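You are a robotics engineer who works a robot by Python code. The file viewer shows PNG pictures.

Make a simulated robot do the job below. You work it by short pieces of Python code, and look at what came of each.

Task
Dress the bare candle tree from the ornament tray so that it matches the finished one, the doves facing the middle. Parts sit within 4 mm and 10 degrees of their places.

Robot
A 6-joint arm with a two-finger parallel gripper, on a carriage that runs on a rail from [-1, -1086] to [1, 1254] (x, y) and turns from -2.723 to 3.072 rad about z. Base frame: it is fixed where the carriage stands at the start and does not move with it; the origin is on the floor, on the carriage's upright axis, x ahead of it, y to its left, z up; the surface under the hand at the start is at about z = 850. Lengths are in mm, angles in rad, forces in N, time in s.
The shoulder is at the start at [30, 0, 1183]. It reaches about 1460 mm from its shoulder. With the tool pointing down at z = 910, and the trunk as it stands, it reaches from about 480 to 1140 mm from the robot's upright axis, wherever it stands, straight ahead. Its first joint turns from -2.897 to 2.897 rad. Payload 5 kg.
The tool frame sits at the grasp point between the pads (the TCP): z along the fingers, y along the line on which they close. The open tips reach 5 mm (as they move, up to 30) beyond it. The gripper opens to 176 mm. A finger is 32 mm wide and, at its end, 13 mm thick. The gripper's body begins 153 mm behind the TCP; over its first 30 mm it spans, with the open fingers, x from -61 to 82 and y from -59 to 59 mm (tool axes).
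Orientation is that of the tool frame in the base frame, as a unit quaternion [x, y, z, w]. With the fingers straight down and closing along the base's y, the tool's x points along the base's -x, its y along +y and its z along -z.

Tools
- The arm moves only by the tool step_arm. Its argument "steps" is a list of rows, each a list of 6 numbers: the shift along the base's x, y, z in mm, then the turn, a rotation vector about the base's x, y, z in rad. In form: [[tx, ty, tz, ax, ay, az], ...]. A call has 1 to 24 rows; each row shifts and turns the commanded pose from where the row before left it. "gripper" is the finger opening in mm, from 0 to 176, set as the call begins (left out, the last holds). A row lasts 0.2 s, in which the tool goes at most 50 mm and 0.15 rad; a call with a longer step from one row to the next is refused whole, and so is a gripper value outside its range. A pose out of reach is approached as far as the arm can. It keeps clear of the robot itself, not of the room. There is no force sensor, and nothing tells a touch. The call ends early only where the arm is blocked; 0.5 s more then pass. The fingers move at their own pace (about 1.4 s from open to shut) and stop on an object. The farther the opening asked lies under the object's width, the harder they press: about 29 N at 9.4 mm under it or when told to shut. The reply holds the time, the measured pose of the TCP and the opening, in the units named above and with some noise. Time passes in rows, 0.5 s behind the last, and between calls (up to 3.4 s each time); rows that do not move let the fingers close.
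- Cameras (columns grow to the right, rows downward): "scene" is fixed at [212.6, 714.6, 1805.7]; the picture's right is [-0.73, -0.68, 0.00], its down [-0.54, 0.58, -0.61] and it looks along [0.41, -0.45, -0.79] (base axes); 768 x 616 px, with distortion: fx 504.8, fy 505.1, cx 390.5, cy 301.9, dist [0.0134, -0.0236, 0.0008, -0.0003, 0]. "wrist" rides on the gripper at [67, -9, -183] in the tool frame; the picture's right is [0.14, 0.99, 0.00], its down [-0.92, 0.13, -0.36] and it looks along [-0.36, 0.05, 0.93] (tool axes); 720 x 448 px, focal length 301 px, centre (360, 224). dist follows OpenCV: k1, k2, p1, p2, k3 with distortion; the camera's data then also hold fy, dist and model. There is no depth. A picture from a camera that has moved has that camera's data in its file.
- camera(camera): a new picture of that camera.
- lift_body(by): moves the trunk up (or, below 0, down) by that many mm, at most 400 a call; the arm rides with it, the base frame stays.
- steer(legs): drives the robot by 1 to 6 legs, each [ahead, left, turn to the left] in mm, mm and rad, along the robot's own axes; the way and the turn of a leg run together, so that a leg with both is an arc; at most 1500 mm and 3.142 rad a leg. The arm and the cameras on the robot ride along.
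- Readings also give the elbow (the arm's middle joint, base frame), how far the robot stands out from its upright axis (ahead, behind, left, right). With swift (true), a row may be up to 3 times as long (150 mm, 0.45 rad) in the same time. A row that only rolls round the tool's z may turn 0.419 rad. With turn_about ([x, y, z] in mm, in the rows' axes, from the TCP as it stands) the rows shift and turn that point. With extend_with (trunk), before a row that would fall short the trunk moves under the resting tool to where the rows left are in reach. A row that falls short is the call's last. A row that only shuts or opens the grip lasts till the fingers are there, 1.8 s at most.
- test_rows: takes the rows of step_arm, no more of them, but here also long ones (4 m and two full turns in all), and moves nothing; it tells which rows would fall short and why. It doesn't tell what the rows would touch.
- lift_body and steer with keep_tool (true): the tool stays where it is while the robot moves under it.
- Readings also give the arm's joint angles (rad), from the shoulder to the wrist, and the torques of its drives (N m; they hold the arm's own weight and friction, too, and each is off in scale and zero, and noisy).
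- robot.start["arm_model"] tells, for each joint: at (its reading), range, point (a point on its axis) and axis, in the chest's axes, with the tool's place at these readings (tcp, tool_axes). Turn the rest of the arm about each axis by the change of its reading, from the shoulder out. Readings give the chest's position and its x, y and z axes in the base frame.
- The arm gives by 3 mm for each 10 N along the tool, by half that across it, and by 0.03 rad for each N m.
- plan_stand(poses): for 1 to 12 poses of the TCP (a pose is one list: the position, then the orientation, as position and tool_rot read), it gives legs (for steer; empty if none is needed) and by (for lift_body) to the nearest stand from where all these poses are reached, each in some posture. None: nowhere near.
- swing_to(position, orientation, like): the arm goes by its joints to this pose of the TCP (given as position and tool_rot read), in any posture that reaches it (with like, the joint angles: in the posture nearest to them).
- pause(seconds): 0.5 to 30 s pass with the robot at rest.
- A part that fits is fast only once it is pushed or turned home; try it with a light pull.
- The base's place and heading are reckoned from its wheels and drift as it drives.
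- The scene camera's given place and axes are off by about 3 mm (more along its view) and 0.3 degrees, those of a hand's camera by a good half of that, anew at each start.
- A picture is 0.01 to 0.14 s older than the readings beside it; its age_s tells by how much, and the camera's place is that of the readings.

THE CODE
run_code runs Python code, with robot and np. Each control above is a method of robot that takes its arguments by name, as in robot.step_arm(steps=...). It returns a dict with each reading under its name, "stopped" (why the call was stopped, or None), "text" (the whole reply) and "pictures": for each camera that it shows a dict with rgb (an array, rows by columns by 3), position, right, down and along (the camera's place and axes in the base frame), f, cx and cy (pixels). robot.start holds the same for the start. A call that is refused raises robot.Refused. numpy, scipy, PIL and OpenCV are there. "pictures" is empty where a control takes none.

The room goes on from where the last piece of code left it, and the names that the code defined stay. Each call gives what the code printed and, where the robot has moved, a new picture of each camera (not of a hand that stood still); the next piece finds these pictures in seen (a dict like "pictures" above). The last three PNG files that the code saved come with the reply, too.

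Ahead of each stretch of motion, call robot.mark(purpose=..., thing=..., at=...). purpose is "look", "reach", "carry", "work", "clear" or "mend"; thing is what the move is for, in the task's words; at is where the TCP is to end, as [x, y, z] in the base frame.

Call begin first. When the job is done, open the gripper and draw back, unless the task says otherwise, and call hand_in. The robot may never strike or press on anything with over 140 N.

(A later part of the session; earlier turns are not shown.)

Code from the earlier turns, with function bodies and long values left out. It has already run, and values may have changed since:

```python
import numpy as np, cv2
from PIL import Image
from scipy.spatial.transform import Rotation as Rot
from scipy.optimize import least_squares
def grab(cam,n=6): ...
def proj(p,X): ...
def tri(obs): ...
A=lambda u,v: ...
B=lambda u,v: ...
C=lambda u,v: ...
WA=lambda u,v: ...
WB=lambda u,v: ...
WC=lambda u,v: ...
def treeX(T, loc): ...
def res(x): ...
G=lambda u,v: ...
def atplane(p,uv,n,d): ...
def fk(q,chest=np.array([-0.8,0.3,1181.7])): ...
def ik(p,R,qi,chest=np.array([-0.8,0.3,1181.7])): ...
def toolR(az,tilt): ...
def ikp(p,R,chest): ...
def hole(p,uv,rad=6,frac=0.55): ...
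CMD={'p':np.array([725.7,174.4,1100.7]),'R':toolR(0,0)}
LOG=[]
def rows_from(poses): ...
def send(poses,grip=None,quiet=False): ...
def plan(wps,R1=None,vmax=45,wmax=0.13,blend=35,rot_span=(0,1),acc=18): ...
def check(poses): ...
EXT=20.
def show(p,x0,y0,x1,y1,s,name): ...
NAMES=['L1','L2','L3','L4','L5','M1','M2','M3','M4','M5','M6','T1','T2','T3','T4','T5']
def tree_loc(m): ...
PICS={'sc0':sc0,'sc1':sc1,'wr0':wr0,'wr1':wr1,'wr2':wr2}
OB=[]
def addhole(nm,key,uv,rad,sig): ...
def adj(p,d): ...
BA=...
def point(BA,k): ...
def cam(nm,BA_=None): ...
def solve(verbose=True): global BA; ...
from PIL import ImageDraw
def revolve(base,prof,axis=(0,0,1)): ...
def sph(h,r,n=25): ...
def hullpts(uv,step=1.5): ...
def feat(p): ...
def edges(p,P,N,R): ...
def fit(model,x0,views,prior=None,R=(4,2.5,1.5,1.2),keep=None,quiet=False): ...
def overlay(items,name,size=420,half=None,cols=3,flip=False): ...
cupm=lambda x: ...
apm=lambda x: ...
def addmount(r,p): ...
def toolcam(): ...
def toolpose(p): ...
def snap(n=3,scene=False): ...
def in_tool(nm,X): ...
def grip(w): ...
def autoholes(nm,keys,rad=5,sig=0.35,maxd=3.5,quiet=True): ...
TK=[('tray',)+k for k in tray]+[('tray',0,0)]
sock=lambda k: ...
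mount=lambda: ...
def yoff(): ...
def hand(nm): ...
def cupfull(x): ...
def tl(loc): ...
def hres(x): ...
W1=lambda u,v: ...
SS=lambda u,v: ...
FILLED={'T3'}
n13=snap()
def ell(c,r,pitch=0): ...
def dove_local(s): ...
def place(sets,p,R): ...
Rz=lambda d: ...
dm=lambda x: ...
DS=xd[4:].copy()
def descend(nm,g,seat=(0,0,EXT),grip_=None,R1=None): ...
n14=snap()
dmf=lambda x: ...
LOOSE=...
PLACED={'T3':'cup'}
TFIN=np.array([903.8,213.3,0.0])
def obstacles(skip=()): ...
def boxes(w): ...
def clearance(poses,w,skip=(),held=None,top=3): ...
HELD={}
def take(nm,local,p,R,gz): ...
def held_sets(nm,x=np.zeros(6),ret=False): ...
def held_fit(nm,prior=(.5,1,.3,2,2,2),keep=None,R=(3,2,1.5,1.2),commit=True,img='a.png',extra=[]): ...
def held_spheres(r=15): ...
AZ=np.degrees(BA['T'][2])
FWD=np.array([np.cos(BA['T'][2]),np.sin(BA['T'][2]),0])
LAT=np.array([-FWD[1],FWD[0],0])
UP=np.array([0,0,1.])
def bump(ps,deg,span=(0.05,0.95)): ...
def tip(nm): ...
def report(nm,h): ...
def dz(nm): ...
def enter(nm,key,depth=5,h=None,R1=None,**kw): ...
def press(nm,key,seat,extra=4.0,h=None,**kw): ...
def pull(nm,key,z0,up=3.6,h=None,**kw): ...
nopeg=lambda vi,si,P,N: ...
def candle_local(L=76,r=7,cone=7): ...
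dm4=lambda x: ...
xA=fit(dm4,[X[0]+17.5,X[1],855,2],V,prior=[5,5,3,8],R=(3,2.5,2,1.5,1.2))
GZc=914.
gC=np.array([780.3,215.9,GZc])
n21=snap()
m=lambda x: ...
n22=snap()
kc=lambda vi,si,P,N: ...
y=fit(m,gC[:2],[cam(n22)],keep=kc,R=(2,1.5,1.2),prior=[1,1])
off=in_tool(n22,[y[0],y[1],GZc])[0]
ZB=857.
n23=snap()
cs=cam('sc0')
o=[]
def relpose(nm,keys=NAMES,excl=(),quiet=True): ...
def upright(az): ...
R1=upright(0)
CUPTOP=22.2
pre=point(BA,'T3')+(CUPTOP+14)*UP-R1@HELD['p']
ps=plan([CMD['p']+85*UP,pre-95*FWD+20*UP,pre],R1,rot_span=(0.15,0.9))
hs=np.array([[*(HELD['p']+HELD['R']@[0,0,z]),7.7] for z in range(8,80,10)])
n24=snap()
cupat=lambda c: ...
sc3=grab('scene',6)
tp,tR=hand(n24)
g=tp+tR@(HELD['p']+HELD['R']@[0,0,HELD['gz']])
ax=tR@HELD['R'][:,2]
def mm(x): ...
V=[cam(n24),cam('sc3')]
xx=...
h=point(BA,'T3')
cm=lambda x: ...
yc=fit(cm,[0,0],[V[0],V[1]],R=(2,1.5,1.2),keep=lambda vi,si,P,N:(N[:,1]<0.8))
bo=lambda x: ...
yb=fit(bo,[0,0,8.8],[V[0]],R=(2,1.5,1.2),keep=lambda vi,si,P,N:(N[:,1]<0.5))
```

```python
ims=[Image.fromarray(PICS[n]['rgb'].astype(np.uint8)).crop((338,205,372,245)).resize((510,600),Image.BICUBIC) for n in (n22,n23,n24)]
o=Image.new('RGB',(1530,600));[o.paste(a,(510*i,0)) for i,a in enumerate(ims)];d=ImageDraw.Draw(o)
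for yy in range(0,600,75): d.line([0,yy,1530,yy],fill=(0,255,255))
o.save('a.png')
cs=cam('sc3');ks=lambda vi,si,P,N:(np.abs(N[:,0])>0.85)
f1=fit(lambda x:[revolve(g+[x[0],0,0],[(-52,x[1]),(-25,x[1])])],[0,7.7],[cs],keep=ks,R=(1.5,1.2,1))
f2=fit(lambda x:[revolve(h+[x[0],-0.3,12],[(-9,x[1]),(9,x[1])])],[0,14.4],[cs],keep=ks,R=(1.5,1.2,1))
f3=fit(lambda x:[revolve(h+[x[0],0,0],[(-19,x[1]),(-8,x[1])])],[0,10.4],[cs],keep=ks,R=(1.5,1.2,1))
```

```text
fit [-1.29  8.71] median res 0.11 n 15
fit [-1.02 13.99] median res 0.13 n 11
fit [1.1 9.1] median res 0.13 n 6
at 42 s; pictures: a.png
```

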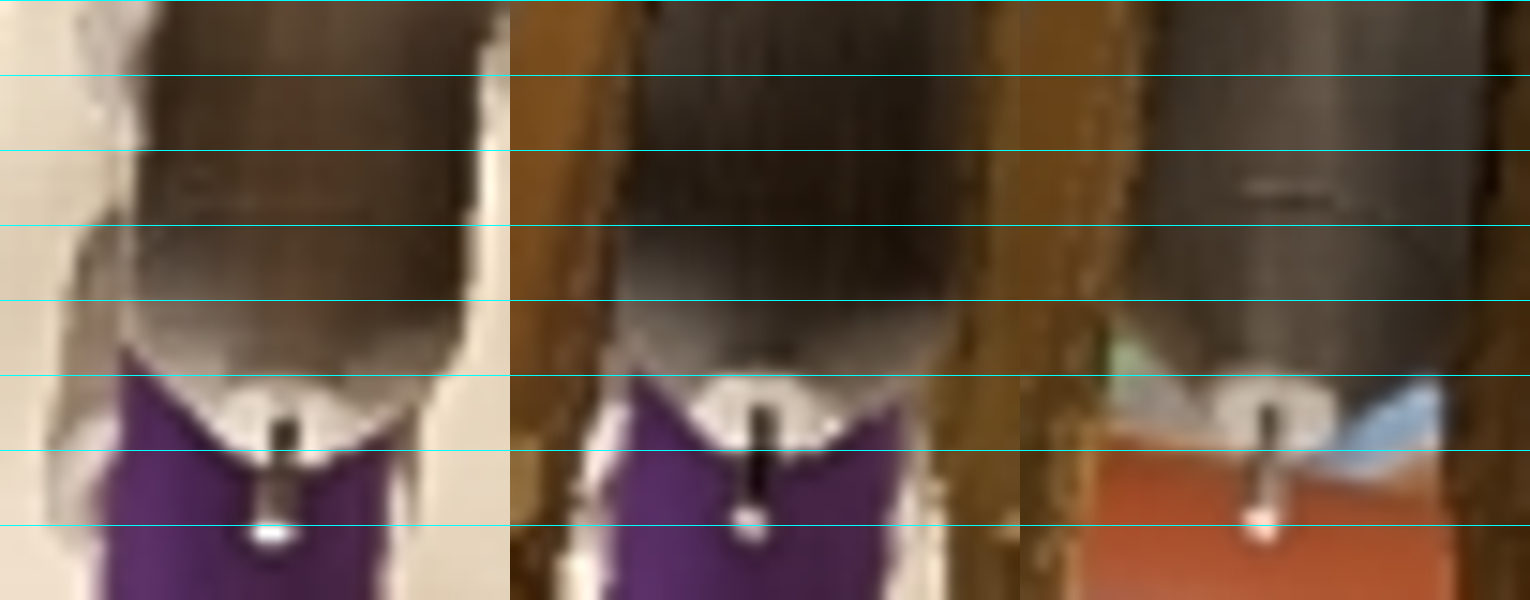

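```python
take(n24,candle_local(78,7.7,8),g+[-0.7,0.04,0]-54.3*ax,tR@HELD['R'],54.3)
hc=h+[-0.55,-0.4,22.2]
kc2=lambda vi,si,P,N:(P[:,1]>178)
KW=dict(keep=kc2,commit=False,prior=(.5,1,.3,1,1,1))
n,e,give=enter(n24,'T3',h=hc,img='a.png',**KW)
if give<1.5 and np.hypot(*e[:2])<2:
    robot.mark(purpose="work",thing="white candle",at=list((CMD['p']-12*UP).round(0)))
    n,e,give,z0=press(n,'T3',-17,h=hc,img='b.png',**KW)
```

```text
wr25 actual-cmd [0.7  0.39 0.02] [-0.0049  0.0014 -0.0017]
wr25 holes 8 rms 0.17 true-cmd [0.47 1.96 0.02] [-0.0042  0.0014 -0.0012]
in-hand shift [0.15 0.04 0.07] turn deg [-0.  -0.1 -0. ]
tip-hole [-0.76  1.05 -3.56] tilt 0.3 axis [0.001 0.004] heading -87.7
give 1.44
wr26 actual-cmd [0.23 1.87 4.7 ] [-0.0069 -0.0003 -0.001 ]
wr26 holes 8 rms 0.21 true-cmd [0.34 1.7  4.22] [-0.007  -0.0004 -0.0015]
in-hand shift [0. 0. 0.] turn deg [-0. -0. -0.]
tip-hole [ -0.39   0.06 -16.78] tilt 0.4 axis [-0.     0.007] heading -87.8
give 4.2 torques [-6.04, -28.23, 1.24, -21.72, -0.04, -0.83, -0.65]
at 45 s; pictures: scene, wrist, a.png, b.png
```

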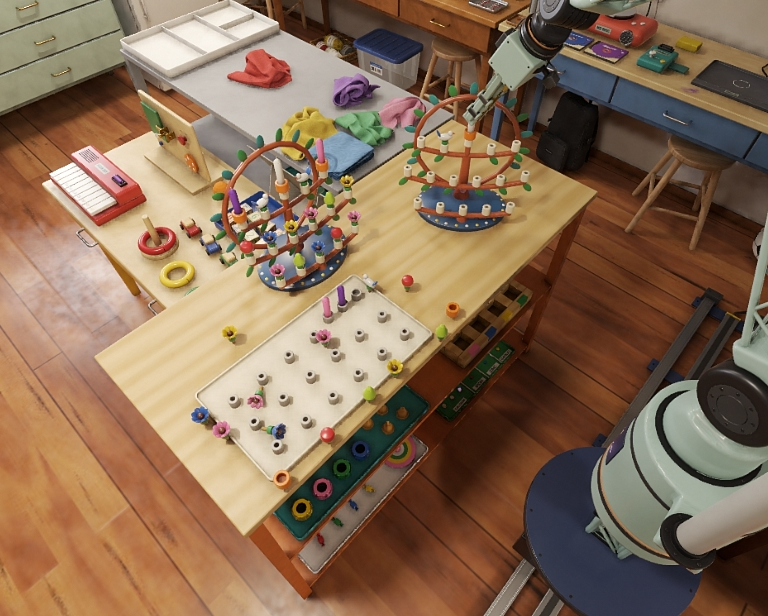

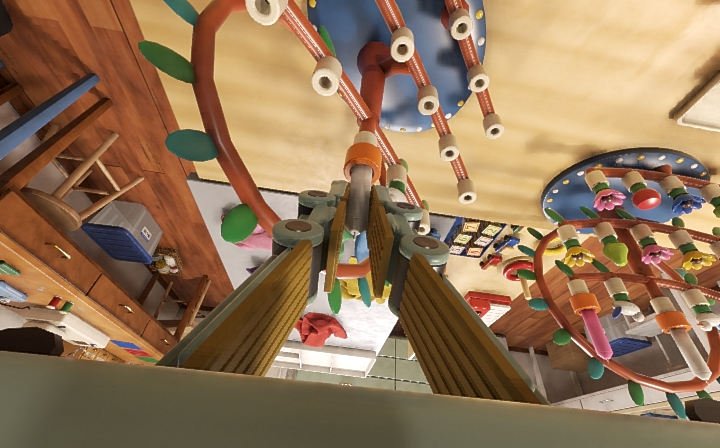

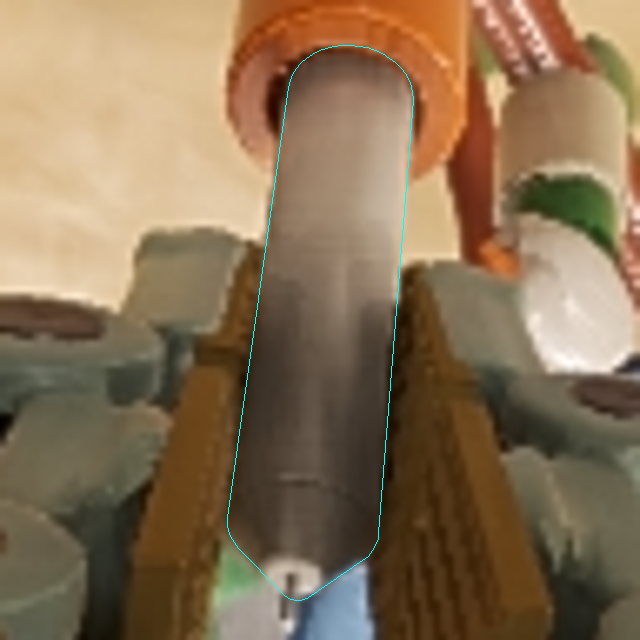

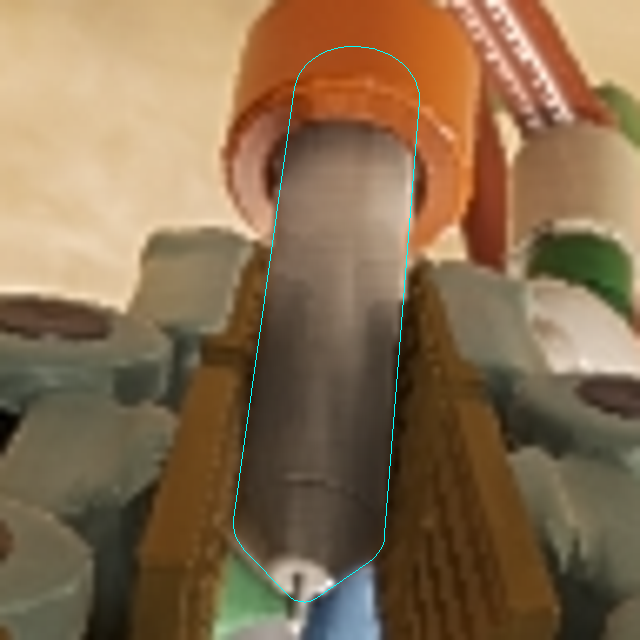

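```python
n,rose=pull(n,'T3',z0,up=5.2,h=hc,img='a.png',**KW)
```

```text
wr27 actual-cmd [ 0.89  1.44 -0.65] [-0.0032  0.0009 -0.0011]
wr27 holes 8 rms 0.16 true-cmd [ 1.16  1.67 -0.78] [-0.0031  0.0009 -0.0009]
in-hand shift [0. 0. 0.] turn deg [-0. -0. -0.]
tip-hole [  0.34   0.31 -12.4 ] tilt 0.2 axis [0.001 0.003] heading -87.7
asked up 5.2 part rose 4.38 give -0.8 torques [-6.54, -36.37, 0.11, -29.92, 0.17, -1.94, -0.66]
at 45 s; pictures: scene, wrist, a.png
```

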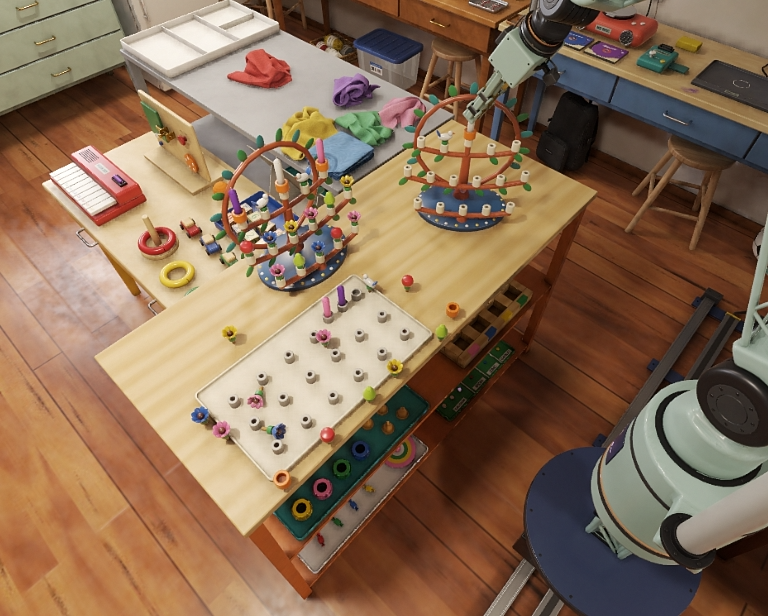

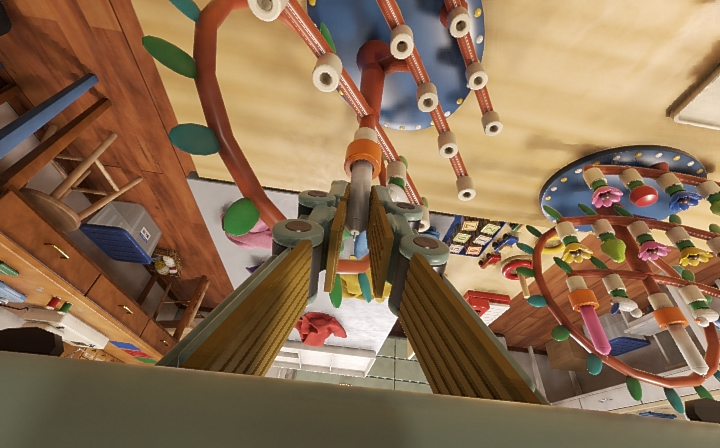

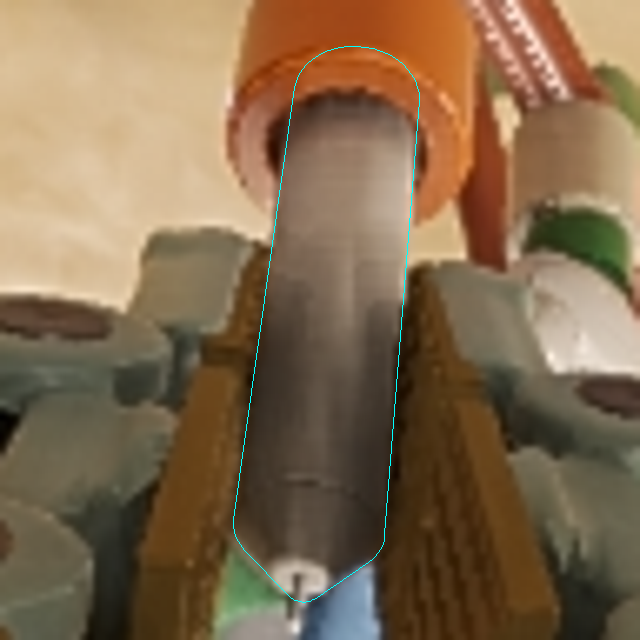

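```python
p0=CMD['p'].copy()
send([(p0+[-0.2*(z<10),-0.1*(z<10),z],CMD['R']) for z in (6,13,15,10,3,-4,-9,-12.5,-13.5)],quiet=True)
n=snap();relpose(n);held_fit(n,img='a.png',**KW);report(n,hc);print('give',dz(n)-z0,LOG[-1][0]['joint torques'])
n,rose=pull(n,'T3',z0,up=5.2,h=hc,img='b.png',**KW)
```

```text
wr28 actual-cmd [-0.07  2.22  9.32] [-0.0014 -0.0188  0.0007]
wr28 holes 8 rms 0.2 true-cmd [0.14 1.4  8.14] [-0.0022 -0.0187  0.0003]
in-hand shift [0. 0. 0.] turn deg [-0. -0. -0.]
tip-hole [  0.53   0.01 -16.78] tilt 1.1 axis [-0.019  0.002] heading -87.7
give 8.114602034323752 [-7.16, -21.63, 0.26, -15.57, -0.97, 1.47, -0.29]
wr29 actual-cmd [ 0.57  1.45 -1.22] [-0.004   0.0033 -0.0003]
wr29 holes 8 rms 0.19 true-cmd [ 1.15  0.92 -0.85] [-0.004   0.0028 -0.0007]
in-hand shift [0. 0. 0.] turn deg [-0. -0. -0.]
tip-hole [ -0.    -0.6  -12.67] tilt 0.3 axis [0.003 0.004] heading -87.7
asked up 5.2 part rose 4.11 give -0.87 torques [-6.27, -36.73, 1.35, -29.48, 0.36, -2.16, -0.64]
at 48 s; pictures: scene, wrist, a.png, b.png
```

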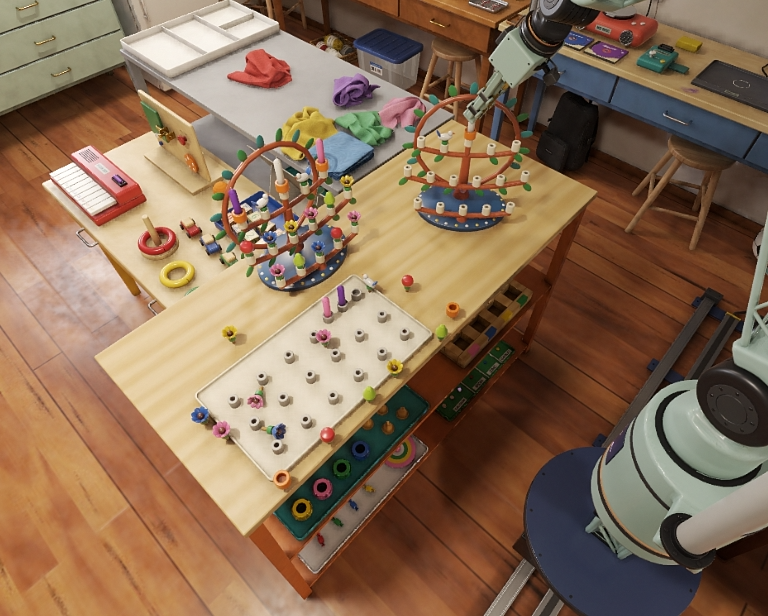

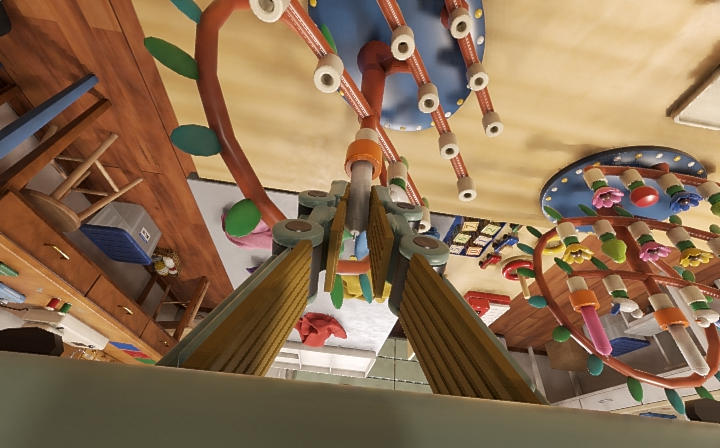

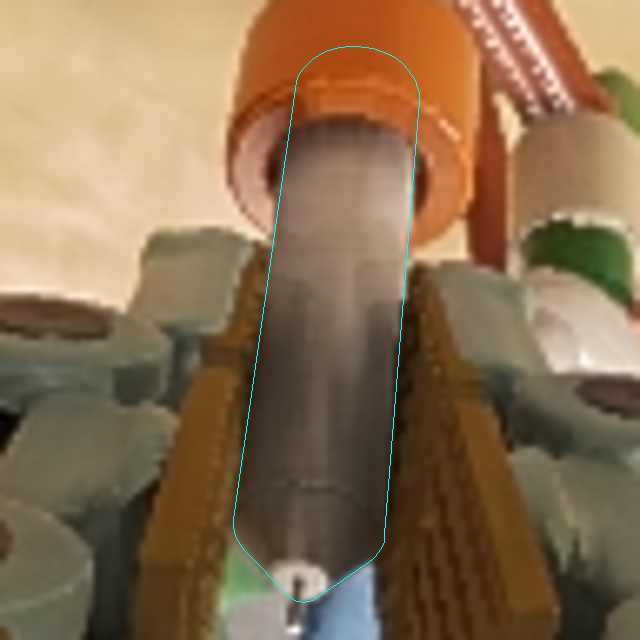

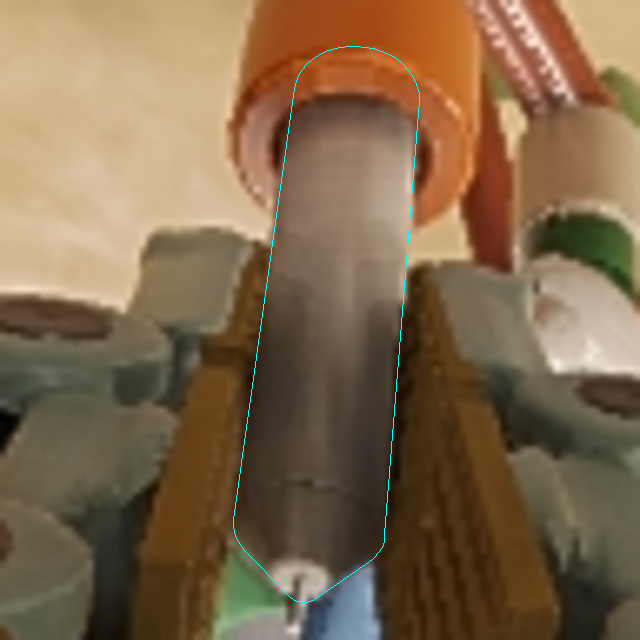

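```python
p0=CMD['p'].copy();send([(p0+[0,0.3,-3.5],CMD['R']),(p0+[0,0.3,-5.5],CMD['R'])],quiet=True)
robot.mark(purpose="clear",thing="white candle",at=list((CMD['p']-45*CMD['R'][:,2]).round(0)))
grip(30);n30=snap();relpose(n30)
PLACED['T3']='candle'
mm=lambda x:[revolve(h+[x[0],x[1],5.3],[(22,7.7),(70,7.7),(78,2.2)],axis=[x[2]/50,x[3]/50,1])]
xx=fit(mm,[0,0,0,0],[cam(n30)],prior=[1,1,3,3],keep=kc2,R=(3,2,1.5));overlay([(cam(n30),mm(xx))],'b.png',size=500)
gA=xA[:3]+[0,0,DS[0]];RA=toolR(xA[3],30);pre=gA-EXT*RA[:,2]+[0,0,45]
back=CMD['p']-55*CMD['R'][:,2]
ps=plan([back,back-90*FWD,pre+[0,-35,40],pre],RA,rot_span=(0.15,0.9),blend=30);ps=bump(ps,15,(0.15,0.95));check(ps);clearance(ps,30,top=4)
clearance([(pre,RA),(pre-45*UP,RA)],30,skip=['doveA','doveAh','doveAt','bareT3candle'],top=4)
robot.mark(purpose="reach",thing="second dove",at=list((gA-EXT*RA[:,2]).round(0)))
r=send(ps);n31=snap();relpose(n31,TK)
dmf=lambda x:place(dove_local(DS),[x[0],x[1],xA[2]],Rz(x[2]))
y=fit(dmf,[xA[0],xA[1],xA[3]],[cam(n31)],R=(2.5,2,1.5,1.2));overlay([(cam(n31),dmf(y))],'a.png',size=700,half=55)
```

```text
grip 29.6 t 49.8 None
wr30 actual-cmd [ 0.85  0.95 -0.85] [-0.0016 -0.0005  0.0004]
wr30 holes 8 rms 0.18 true-cmd [ 0.52  1.22 -0.99] [-0.0015 -0.0001  0.0008]
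fit [ 0.16 -1.3  -1.73  0.87] median res 0.19 n 90
rows 15 max dq [0.07 0.06 0.   0.05 0.52 0.13 0.55] min q5 0.13 q6 -0.64 1.56 end [-0.3   0.42  0.    2.18 -1.34  0.13  1.56]
clear [('bareT3candle', (np.float64(6.0), 1)), ('bareleaves', (np.float64(10.0), 1)), ('barehoop', (np.float64(15.1), 1)), ('doveAt', (np.float64(15.5), 15))] lowest z 919.6
clear [('cv', (np.float64(26.7), 2)), ('apple1', (np.float64(28.5), 2))] lowest z 874.6
t 53.7 cmd [758.8 181.4 953.5] err [ 1.3  1.4 -3.6] rot [-0.003  0.005  0.001] grip 29.6 stop None q [-0.302, 0.428, 0.0, 2.175, -1.33, 0.131, 1.546] chest 1049.0
wr31 actual-cmd [ 0.99  2.92 -2.81] [-0.0016  0.0026  0.0007]
wr31 holes 5 rms 0.18 true-cmd [ 0.43  2.85 -3.3 ] [-0.0024  0.0032  0.0014]
fit [768.65 182.19   2.46] median res 0.34 n 135
at 54 s; pictures: scene, wrist, b.png, a.png
```

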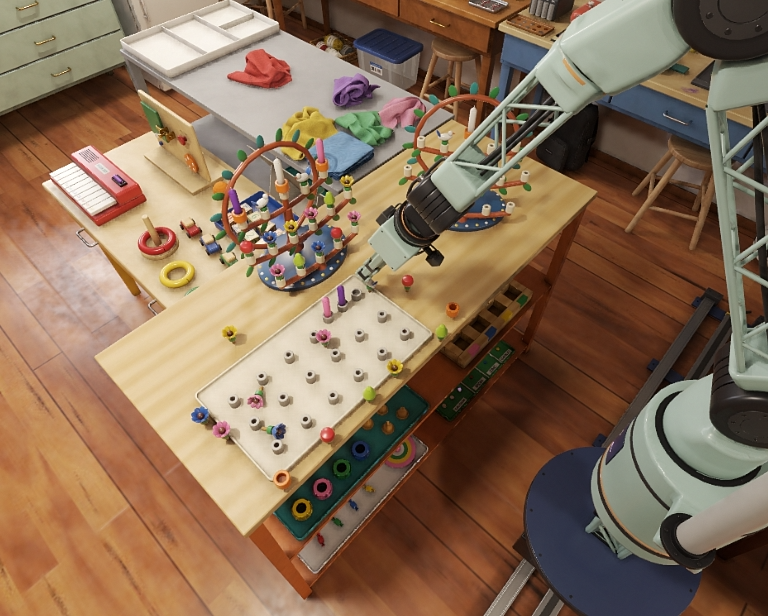

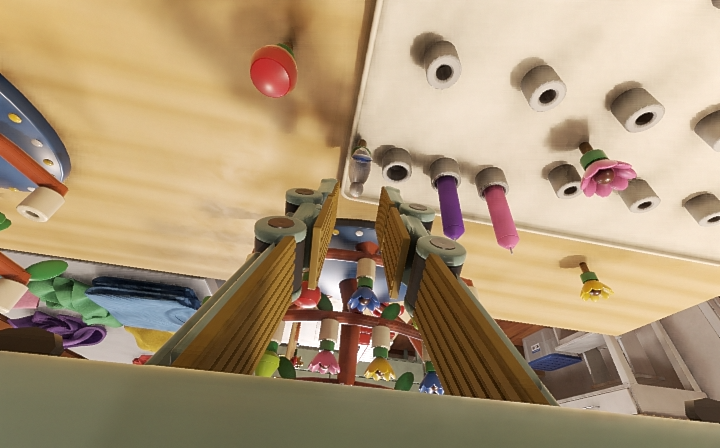

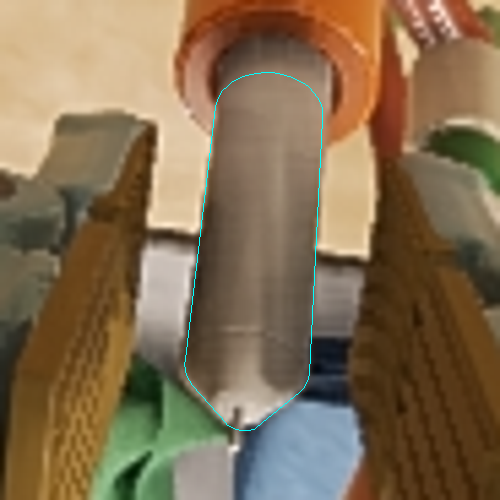

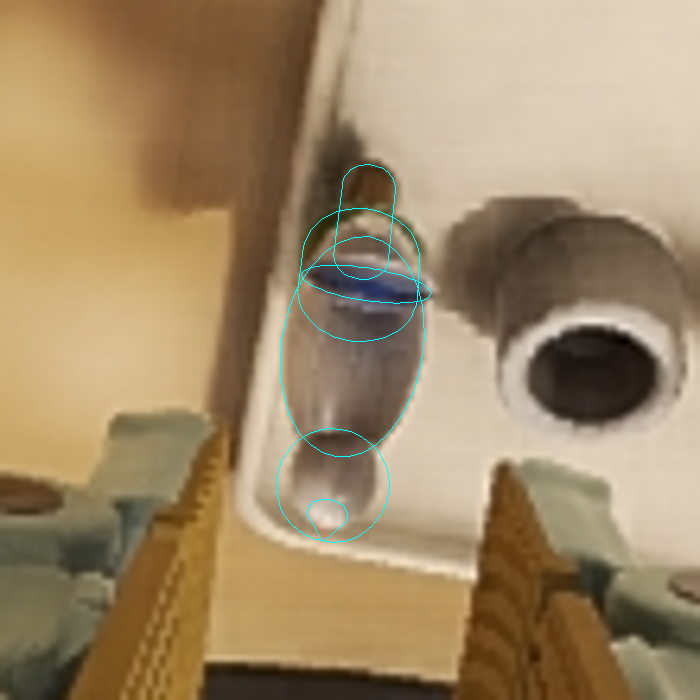

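```python
n32=snap();relpose(n32,TK)
kA=lambda vi,si,P,N:np.full(len(P),si in(2,4,5))
y=fit(dmf,[xA[0],xA[1],xA[3]],[cam(n32)],R=(2.5,2,1.5,1.2),prior=[1,1,1],keep=kA)
V=[cam(n) for n in [n13,n14,'wr1',n21,n22,n32]]
xA2=fit(dm4,xA,V,prior=[5,5,3,8],R=(2,1.5,1.2))
overlay([(c,dm4(xA2)) for c in V],'b.png')
for t in (30,20,15):
    R=toolR(2.7,t);check([(gA-EXT*R[:,2]+UP*z,toolR(2.7,30+(t-30)*(1-z/45))) for z in (40,30,15,5,0)])
```

```text
wr32 actual-cmd [ 0.99  2.92 -2.81] [-0.0016  0.0026  0.0007]
wr32 holes 5 rms 0.18 true-cmd [ 0.43  2.85 -3.3 ] [-0.0024  0.0032  0.0014]
fit [768.24 182.17   2.87] median res 0.33 n 86
fit [769.13 181.9  855.82   2.31] median res 0.36 n 854
rows 5 max dq [0.   0.02 0.   0.01 0.24 0.01 0.24] min q5 0.12 q6 1.55 2.26 end [-0.3   0.49  0.    2.21 -2.03  0.14  2.26]
rows 5 max dq [0.01 0.03 0.   0.03 0.31 0.04 0.31] min q5 0.13 q6 0.55 1.55 end [-0.28  0.5   0.    2.07 -0.34  0.24  0.55]
rows 5 max dq [0.01 0.03 0.   0.05 0.4  0.09 0.4 ] min q5 0.13 q6 0.36 1.55 end [-0.27  0.52  0.    2.   -0.16  0.37  0.36]
at 54 s; pictures: b.png
```

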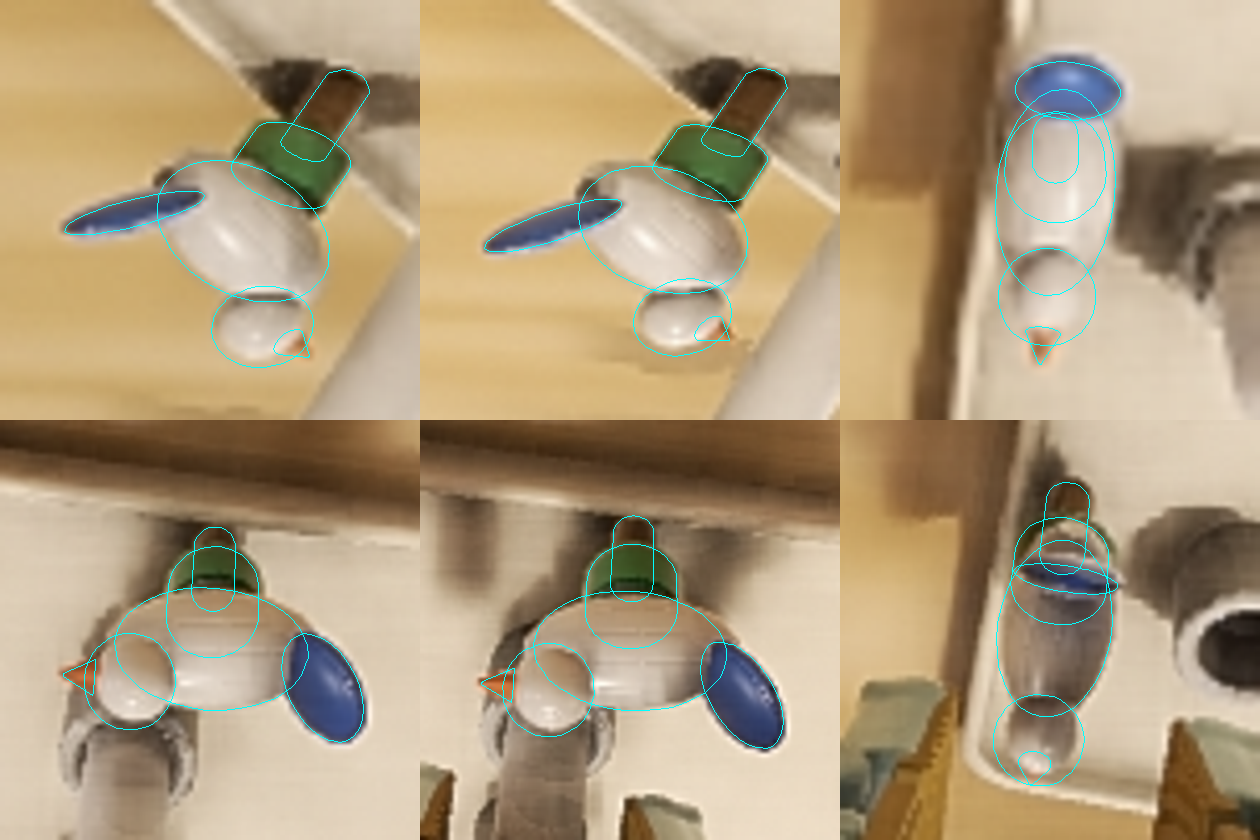

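```python
def dove_local(s):
    zb,a,b,c,tx,tz,ta,tb,tc_,tp_,hx,hz,hr,cr,c0,c1,bx,bz,bp=s
    return [revolve([hx+hr-1.5,0,zb+bz],[(0,2.6),(bx-hx-hr+1.5,0.2)],axis=(1,0,0)),ell([hx,0,zb+hz],[hr]*3),ell([0,0,zb],[a,b,c],bp),ell([tx,0,zb+tz],[ta,tb,tc_],tp_),revolve([0,0,0],[(c0,cr),(c1,cr)]),revolve([0,0,0],[(0,2.4),(1.6,3.6),(c0,3.6)])]
s0=np.r_[DS,-0.2];s0[1]=18.5;s0[3]=9.3;s0[12]=6.2;s0[16]=24.5
xs=fit(dm,[*xA2,*s0],V,prior=[3,3,.3,5]+[1,2,.5,1,1,1,1,1,.5,.2,1,1,1,.5,.5,1,1.5,1.5,.2],R=(2,1.5,1.2,1.2));DS=xs[4:].copy();xA=xs[:4].copy()
overlay([(c,dm(xs)) for c in V],'b.png')
gA=xA[:3]+[0,0,DS[0]];RA=toolR(xA[3],17)
tgt=gA-RA@[0,yoff(),EXT]+22*UP
ps=plan([tgt],RA,vmax=25,wmax=0.04,acc=14);check(ps);clearance(ps,31,top=3)
send(ps,grip=33);n33=snap();relpose(n33,TK)
dmf=lambda x:place(dove_local(DS),[x[0],x[1],xA[2]],Rz(x[2]))
y=fit(dmf,[xA[0],xA[1],xA[3]],[cam(n33)],R=(2,1.5,1.2),prior=[1,1,1]);overlay([(cam(n33),dmf(y))],'a.png',size=700,half=55)
print(in_tool(n33,[y[0],y[1],gA[2]]))
```

```text
fit [768.8  181.96 855.93   1.78  35.23  17.75   8.74   9.33 -17.27   8.78  10.37   7.49   1.5    0.93  12.26  11.06   6.25   7.89  16.86  25.56  24.78  10.74  -0.16] median res 0.22 n 867
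rows 8 max dq [0.   0.01 0.   0.03 0.32 0.05 0.32] min q5 0.13 q6 0.42 1.55 end [-0.27  0.49  0.    2.02 -0.2   0.36  0.42]
clear [('doveAt', (np.float64(5.3), 8)), ('doveA', (np.float64(7.6), 8)), ('doveAh', (np.float64(8.5), 8))] lowest z 898.9
t 55.8 cmd [762.9 182.3 932.3] err [ 1.   0.1 -0.7] rot [-0.002 -0.    -0.001] grip 32.3 stop None q [-0.278, 0.487, 0.0, 2.012, -0.213, 0.361, 0.435] chest 1049.0
wr33 actual-cmd [ 1.56  1.77 -0.11] [-0.004   0.0017  0.0003]
wr33 holes 5 rms 0.09 true-cmd [ 0.43  1.78 -0.03] [-0.004   0.0022  0.0003]
fit [768.21 182.23   1.88] median res 0.32 n 116
[[ 7.3518 -1.8428 40.7266]]
at 56 s; pictures: scene, wrist, b.png, a.png
```

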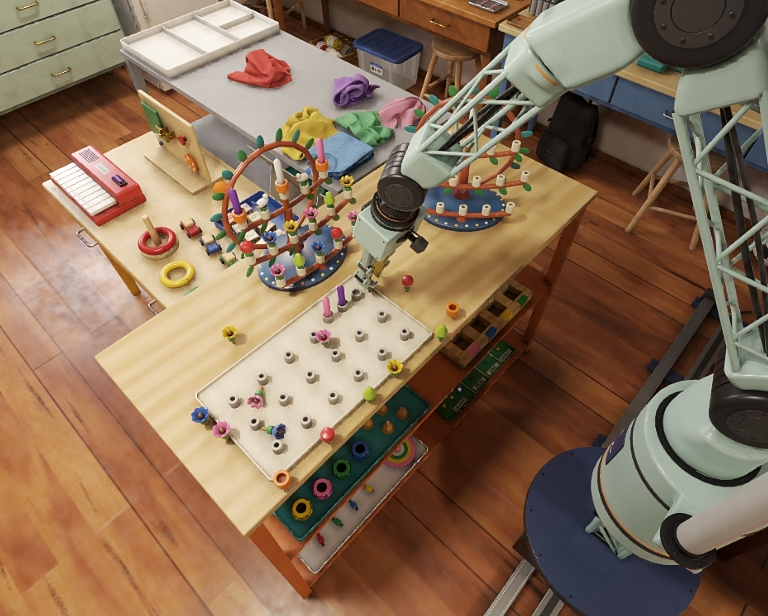

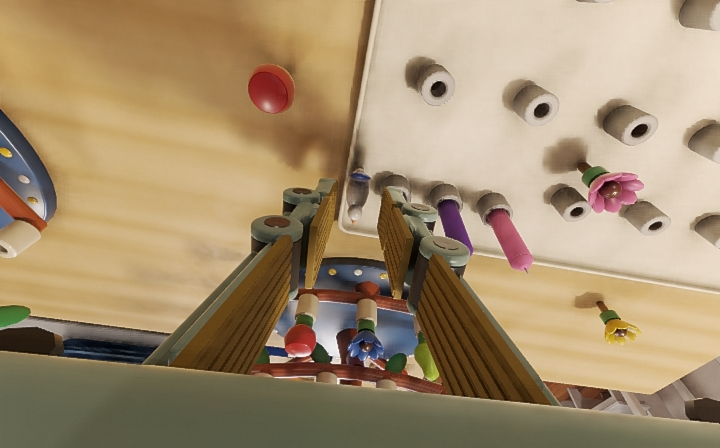

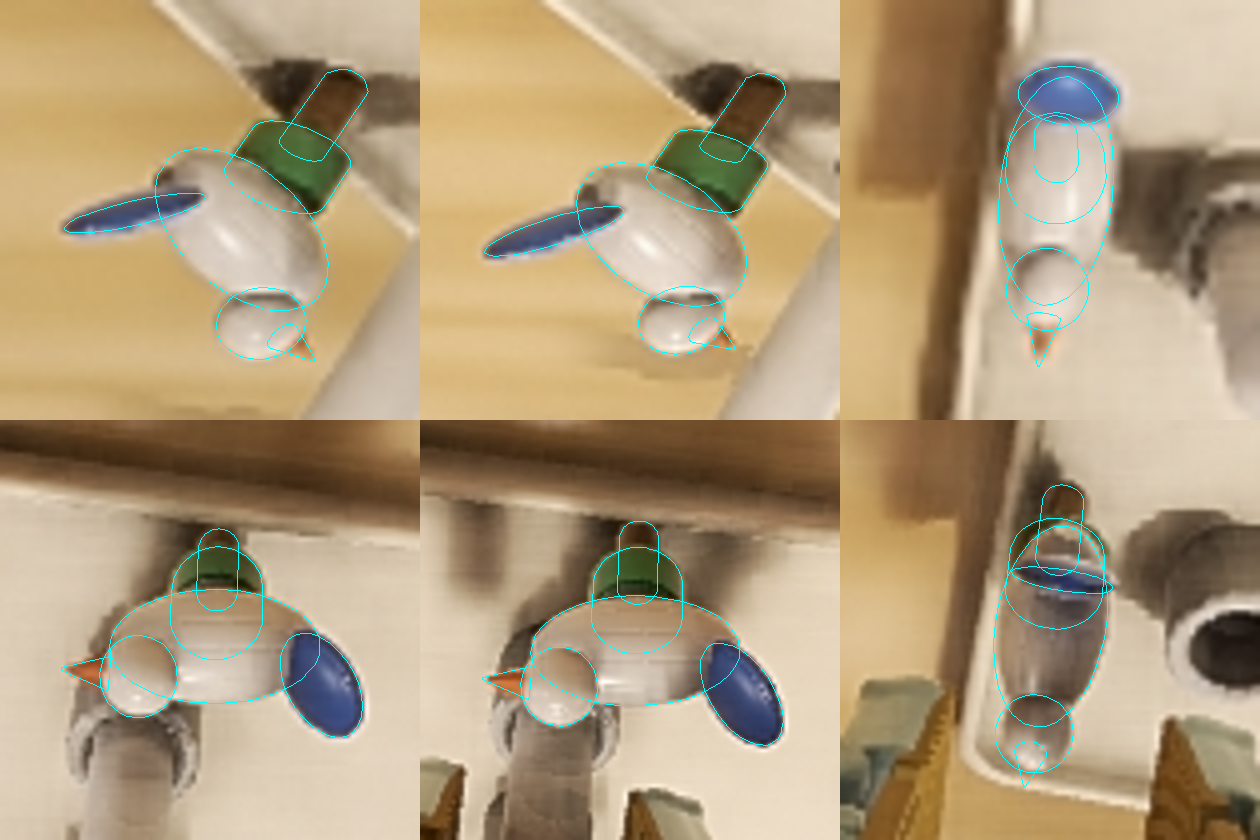

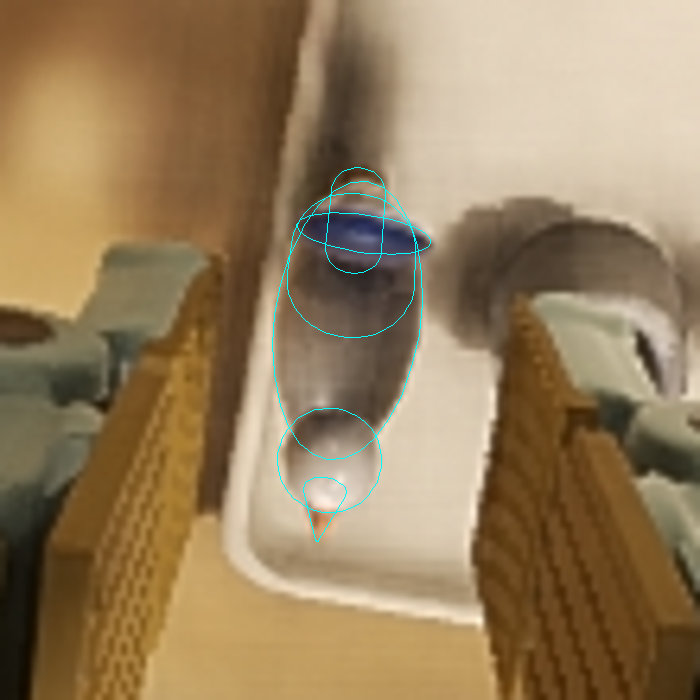

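```python
descend(n33,[768.6,182.1,gA[2]])
n34=snap();relpose(n34,TK)
y=fit(dmf,[xA[0],xA[1],xA[3]],[cam(n34)],R=(2,1.5,1.2),prior=[.5,1,.5]);off=in_tool(n34,[y[0],y[1],gA[2]])[0];print(off,yoff())
assert abs(off[1]-yoff())<1.6
take(n34,dove_local(DS),[y[0],y[1],xA[2]],Rz(y[2]),DS[0])
r=grip(4);n35=snap();relpose(n35,TK);held_fit(n35,prior=(.5,1,.3,1,1,1),img='b.png')
assert 16<r['grip_width']<19.5
for k in ['doveA','doveAh','doveAt']: LOOSE.pop(k)
R1=Rot.from_rotvec(-LAT*np.radians(1.2)).as_matrix()@Rz(AZ+90)@HELD['R'].T
pre=point(BA,'T4')+13*UP-R1@HELD['p']
ps=plan([CMD['p']+[0,-2,75],pre-100*FWD+25*UP,pre],R1,rot_span=(0.1,0.85));check(ps)
clearance(ps,18,held=held_spheres(10),top=5);clearance([(pre,R1),(pre-28*UP,R1)],24,top=5,skip=['cv','cp','apple1','traypeg'])
robot.mark(purpose="carry",thing="second dove",at=list((pre-28*UP).round(0)))
r=send(ps);n36=snap();relpose(n36);held_fit(n36,prior=(.3,.5,.3,1,1,1),extra=sock('T4'),commit=False);report(n36,point(BA,'T4'))
```

```text
t 56.6 cmd [762.4 180.7 910.3] err [ 1.2 -0.5 -2.5] rot [-0.003 -0.     0.001] grip 32.6 stop None q [-0.274, 0.515, 0.0, 2.03, -0.241, 0.316, 0.461] chest 1048.9
wr34 actual-cmd [ 1.75  0.98 -1.1 ] [-0.0061 -0.0014 -0.0007]
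wr34 holes 5 rms 0.12 true-cmd [ 0.69  1.57 -1.15] [-0.0062 -0.0008 -0.0002]
fit [768.41 182.22   1.89] median res 0.28 n 134
[ 0.156  -0.1483 18.7982] -0.5282409651985294
grip 17.6 t 57.4 None
wr35 actual-cmd [ 1.49  0.89 -0.67] [-0.0061 -0.0017 -0.0007]
wr35 holes 5 rms 0.12 true-cmd [ 0.51  1.47 -0.81] [-0.0062 -0.0011 -0.0002]
in-hand shift [ 0.16 -0.18 -0.01] turn deg [-0.4 -0.4 -0.2]
rows 15 max dq [0.08 0.06 0.   0.07 0.08 0.07 0.22] min q5 0.32 q6 -1.32 0.46 end [ 0.46  0.42  0.    1.7   0.32  0.89 -1.32]
clear [('barehoop', (np.float64(6.5), 15)), ('bareT4', (np.float64(8.0), 15)), ('bareleaves', (np.float64(8.6), 15)), ('bareT3part', (np.float64(25.7), 15)), ('cv', (np.float64(31.9), 1))] lowest z 880.5
clear [('barehoop', (np.float64(3.5), 1)), ('bareleaves', (np.float64(5.6), 1)), ('bareT4', (np.float64(7.8), 2)), ('bareT3part', (np.float64(25.7), 2)), ('bareT3', (np.float64(30.7), 2))] lowest z 939.1
t 60.9 cmd [ 765.6 -272.7 1099.4] err [0.3 0.  0.1] rot [0.002 0.003 0.001] grip 17.6 stop None q [0.461, 0.419, 0.0, 1.695, 0.321, 0.901, -1.321] chest 1049.0
wr36 actual-cmd [0.92 0.8  1.04] [-0.0005  0.0021  0.0006]
wr36 holes 7 rms 0.18 true-cmd [-0.33  1.66  0.57] [-0.0009  0.0031  0.0012]
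in-hand shift [-0.19 -0.02 -0.05] turn deg [0.2 0.2 1.1]
tip-hole [-0.5   1.62 13.55] tilt 1.1 axis [-0.01   0.017] heading 38.9
at 61 s; pictures: scene, wrist, b.png, a.png
```

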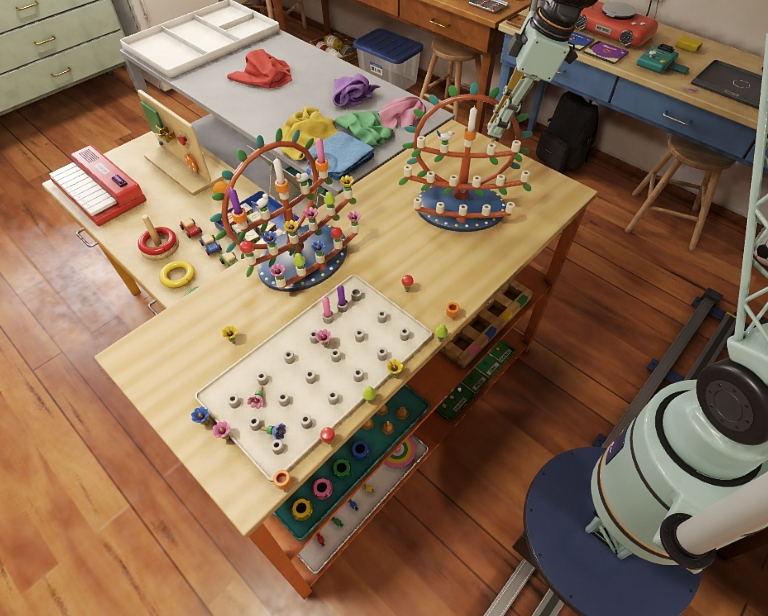

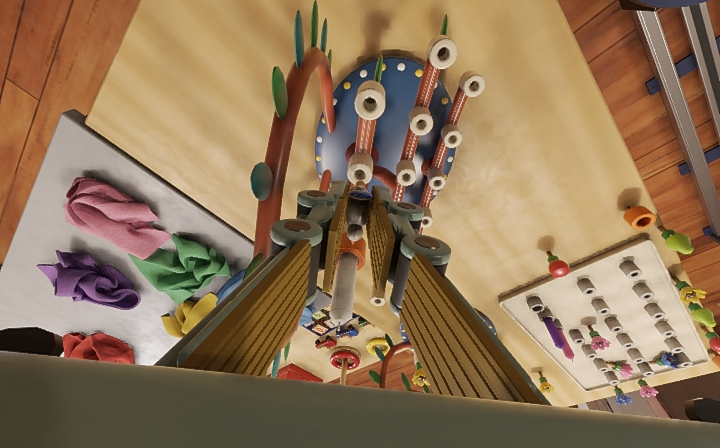

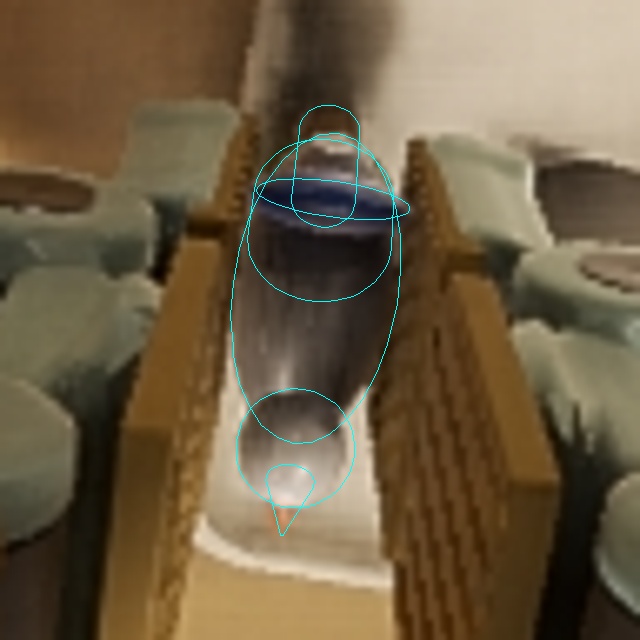

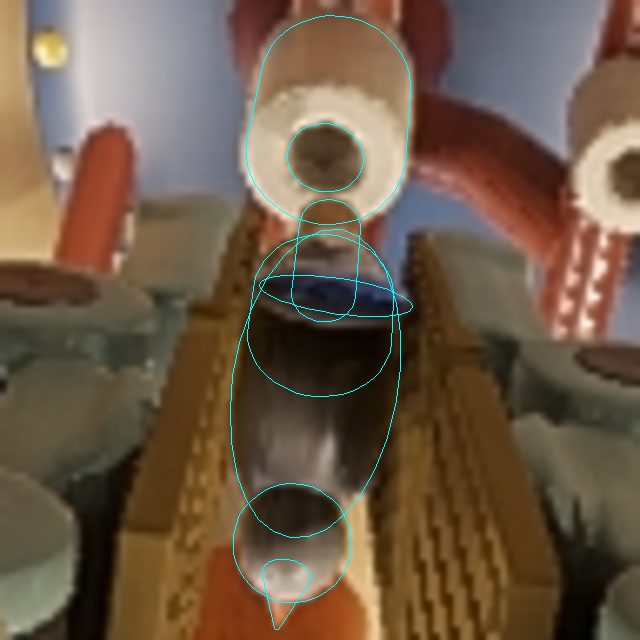

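```python
KD=dict(keep=nopeg,commit=False,prior=(.3,.5,.3,1,1,1))
n,e,give=enter(n36,'T4',img=None,**KD)
assert give<2 and np.hypot(*e[:2])<2
robot.mark(purpose="work",thing="second dove",at=list((CMD['p']-10*UP).round(0)))
n,e,give,z0=press(n,'T4',-15.2,extra=4.5,img='a.png',**KD)
assert abs(e[2]+15.2)<1.2
n,rose=pull(n,'T4',z0,up=5.5,img='b.png',**KD)
```

```text
wr37 actual-cmd [ 1.03  0.4  -2.29] [0.0001 0.008  0.0028]
wr37 holes 8 rms 0.12 true-cmd [ 0.47  1.23 -1.76] [0.0006 0.0082 0.0026]
in-hand shift [-0.04  0.14 -0.06] turn deg [-1.1 -0.6  1.3]
tip-hole [ 0.52 -0.34 -7.34] tilt 0.9 axis [-0.005  0.016] heading 39.0
give -2.32
wr38 actual-cmd [ 1.09 -0.69  1.82] [0.0002 0.0007 0.0006]
wr38 holes 7 rms 0.15 true-cmd [0.12 1.06 2.3 ] [0.0011 0.0012 0.0008]
in-hand shift [-0.13  0.07 -0.07] turn deg [-0.  -0.5  1.4]
tip-hole [  0.3   -0.38 -15.61] tilt 1.1 axis [-0.012  0.015] heading 38.9
give 4.06 torques [-7.2, -35.64, 0.93, -22.17, -0.12, -0.72, -0.44]
wr39 actual-cmd [ 0.92  0.23 -2.14] [-0.0051  0.0053  0.0013]
wr39 holes 8 rms 0.21 true-cmd [ 0.27  1.78 -2.09] [-0.0047  0.0052  0.001 ]
in-hand shift [-0.04 -0.01 -0.05] turn deg [1.3 0.7 1.3]
tip-hole [  0.25   0.03 -10.48] tilt 1.3 axis [-0.008  0.021] heading 38.9
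asked up 5.5 part rose 5.13 give -0.34 torques [-9.29, -41.96, 1.01, -28.33, 0.89, -1.08, -0.58]
at 64 s; pictures: scene, wrist, a.png, b.png
```

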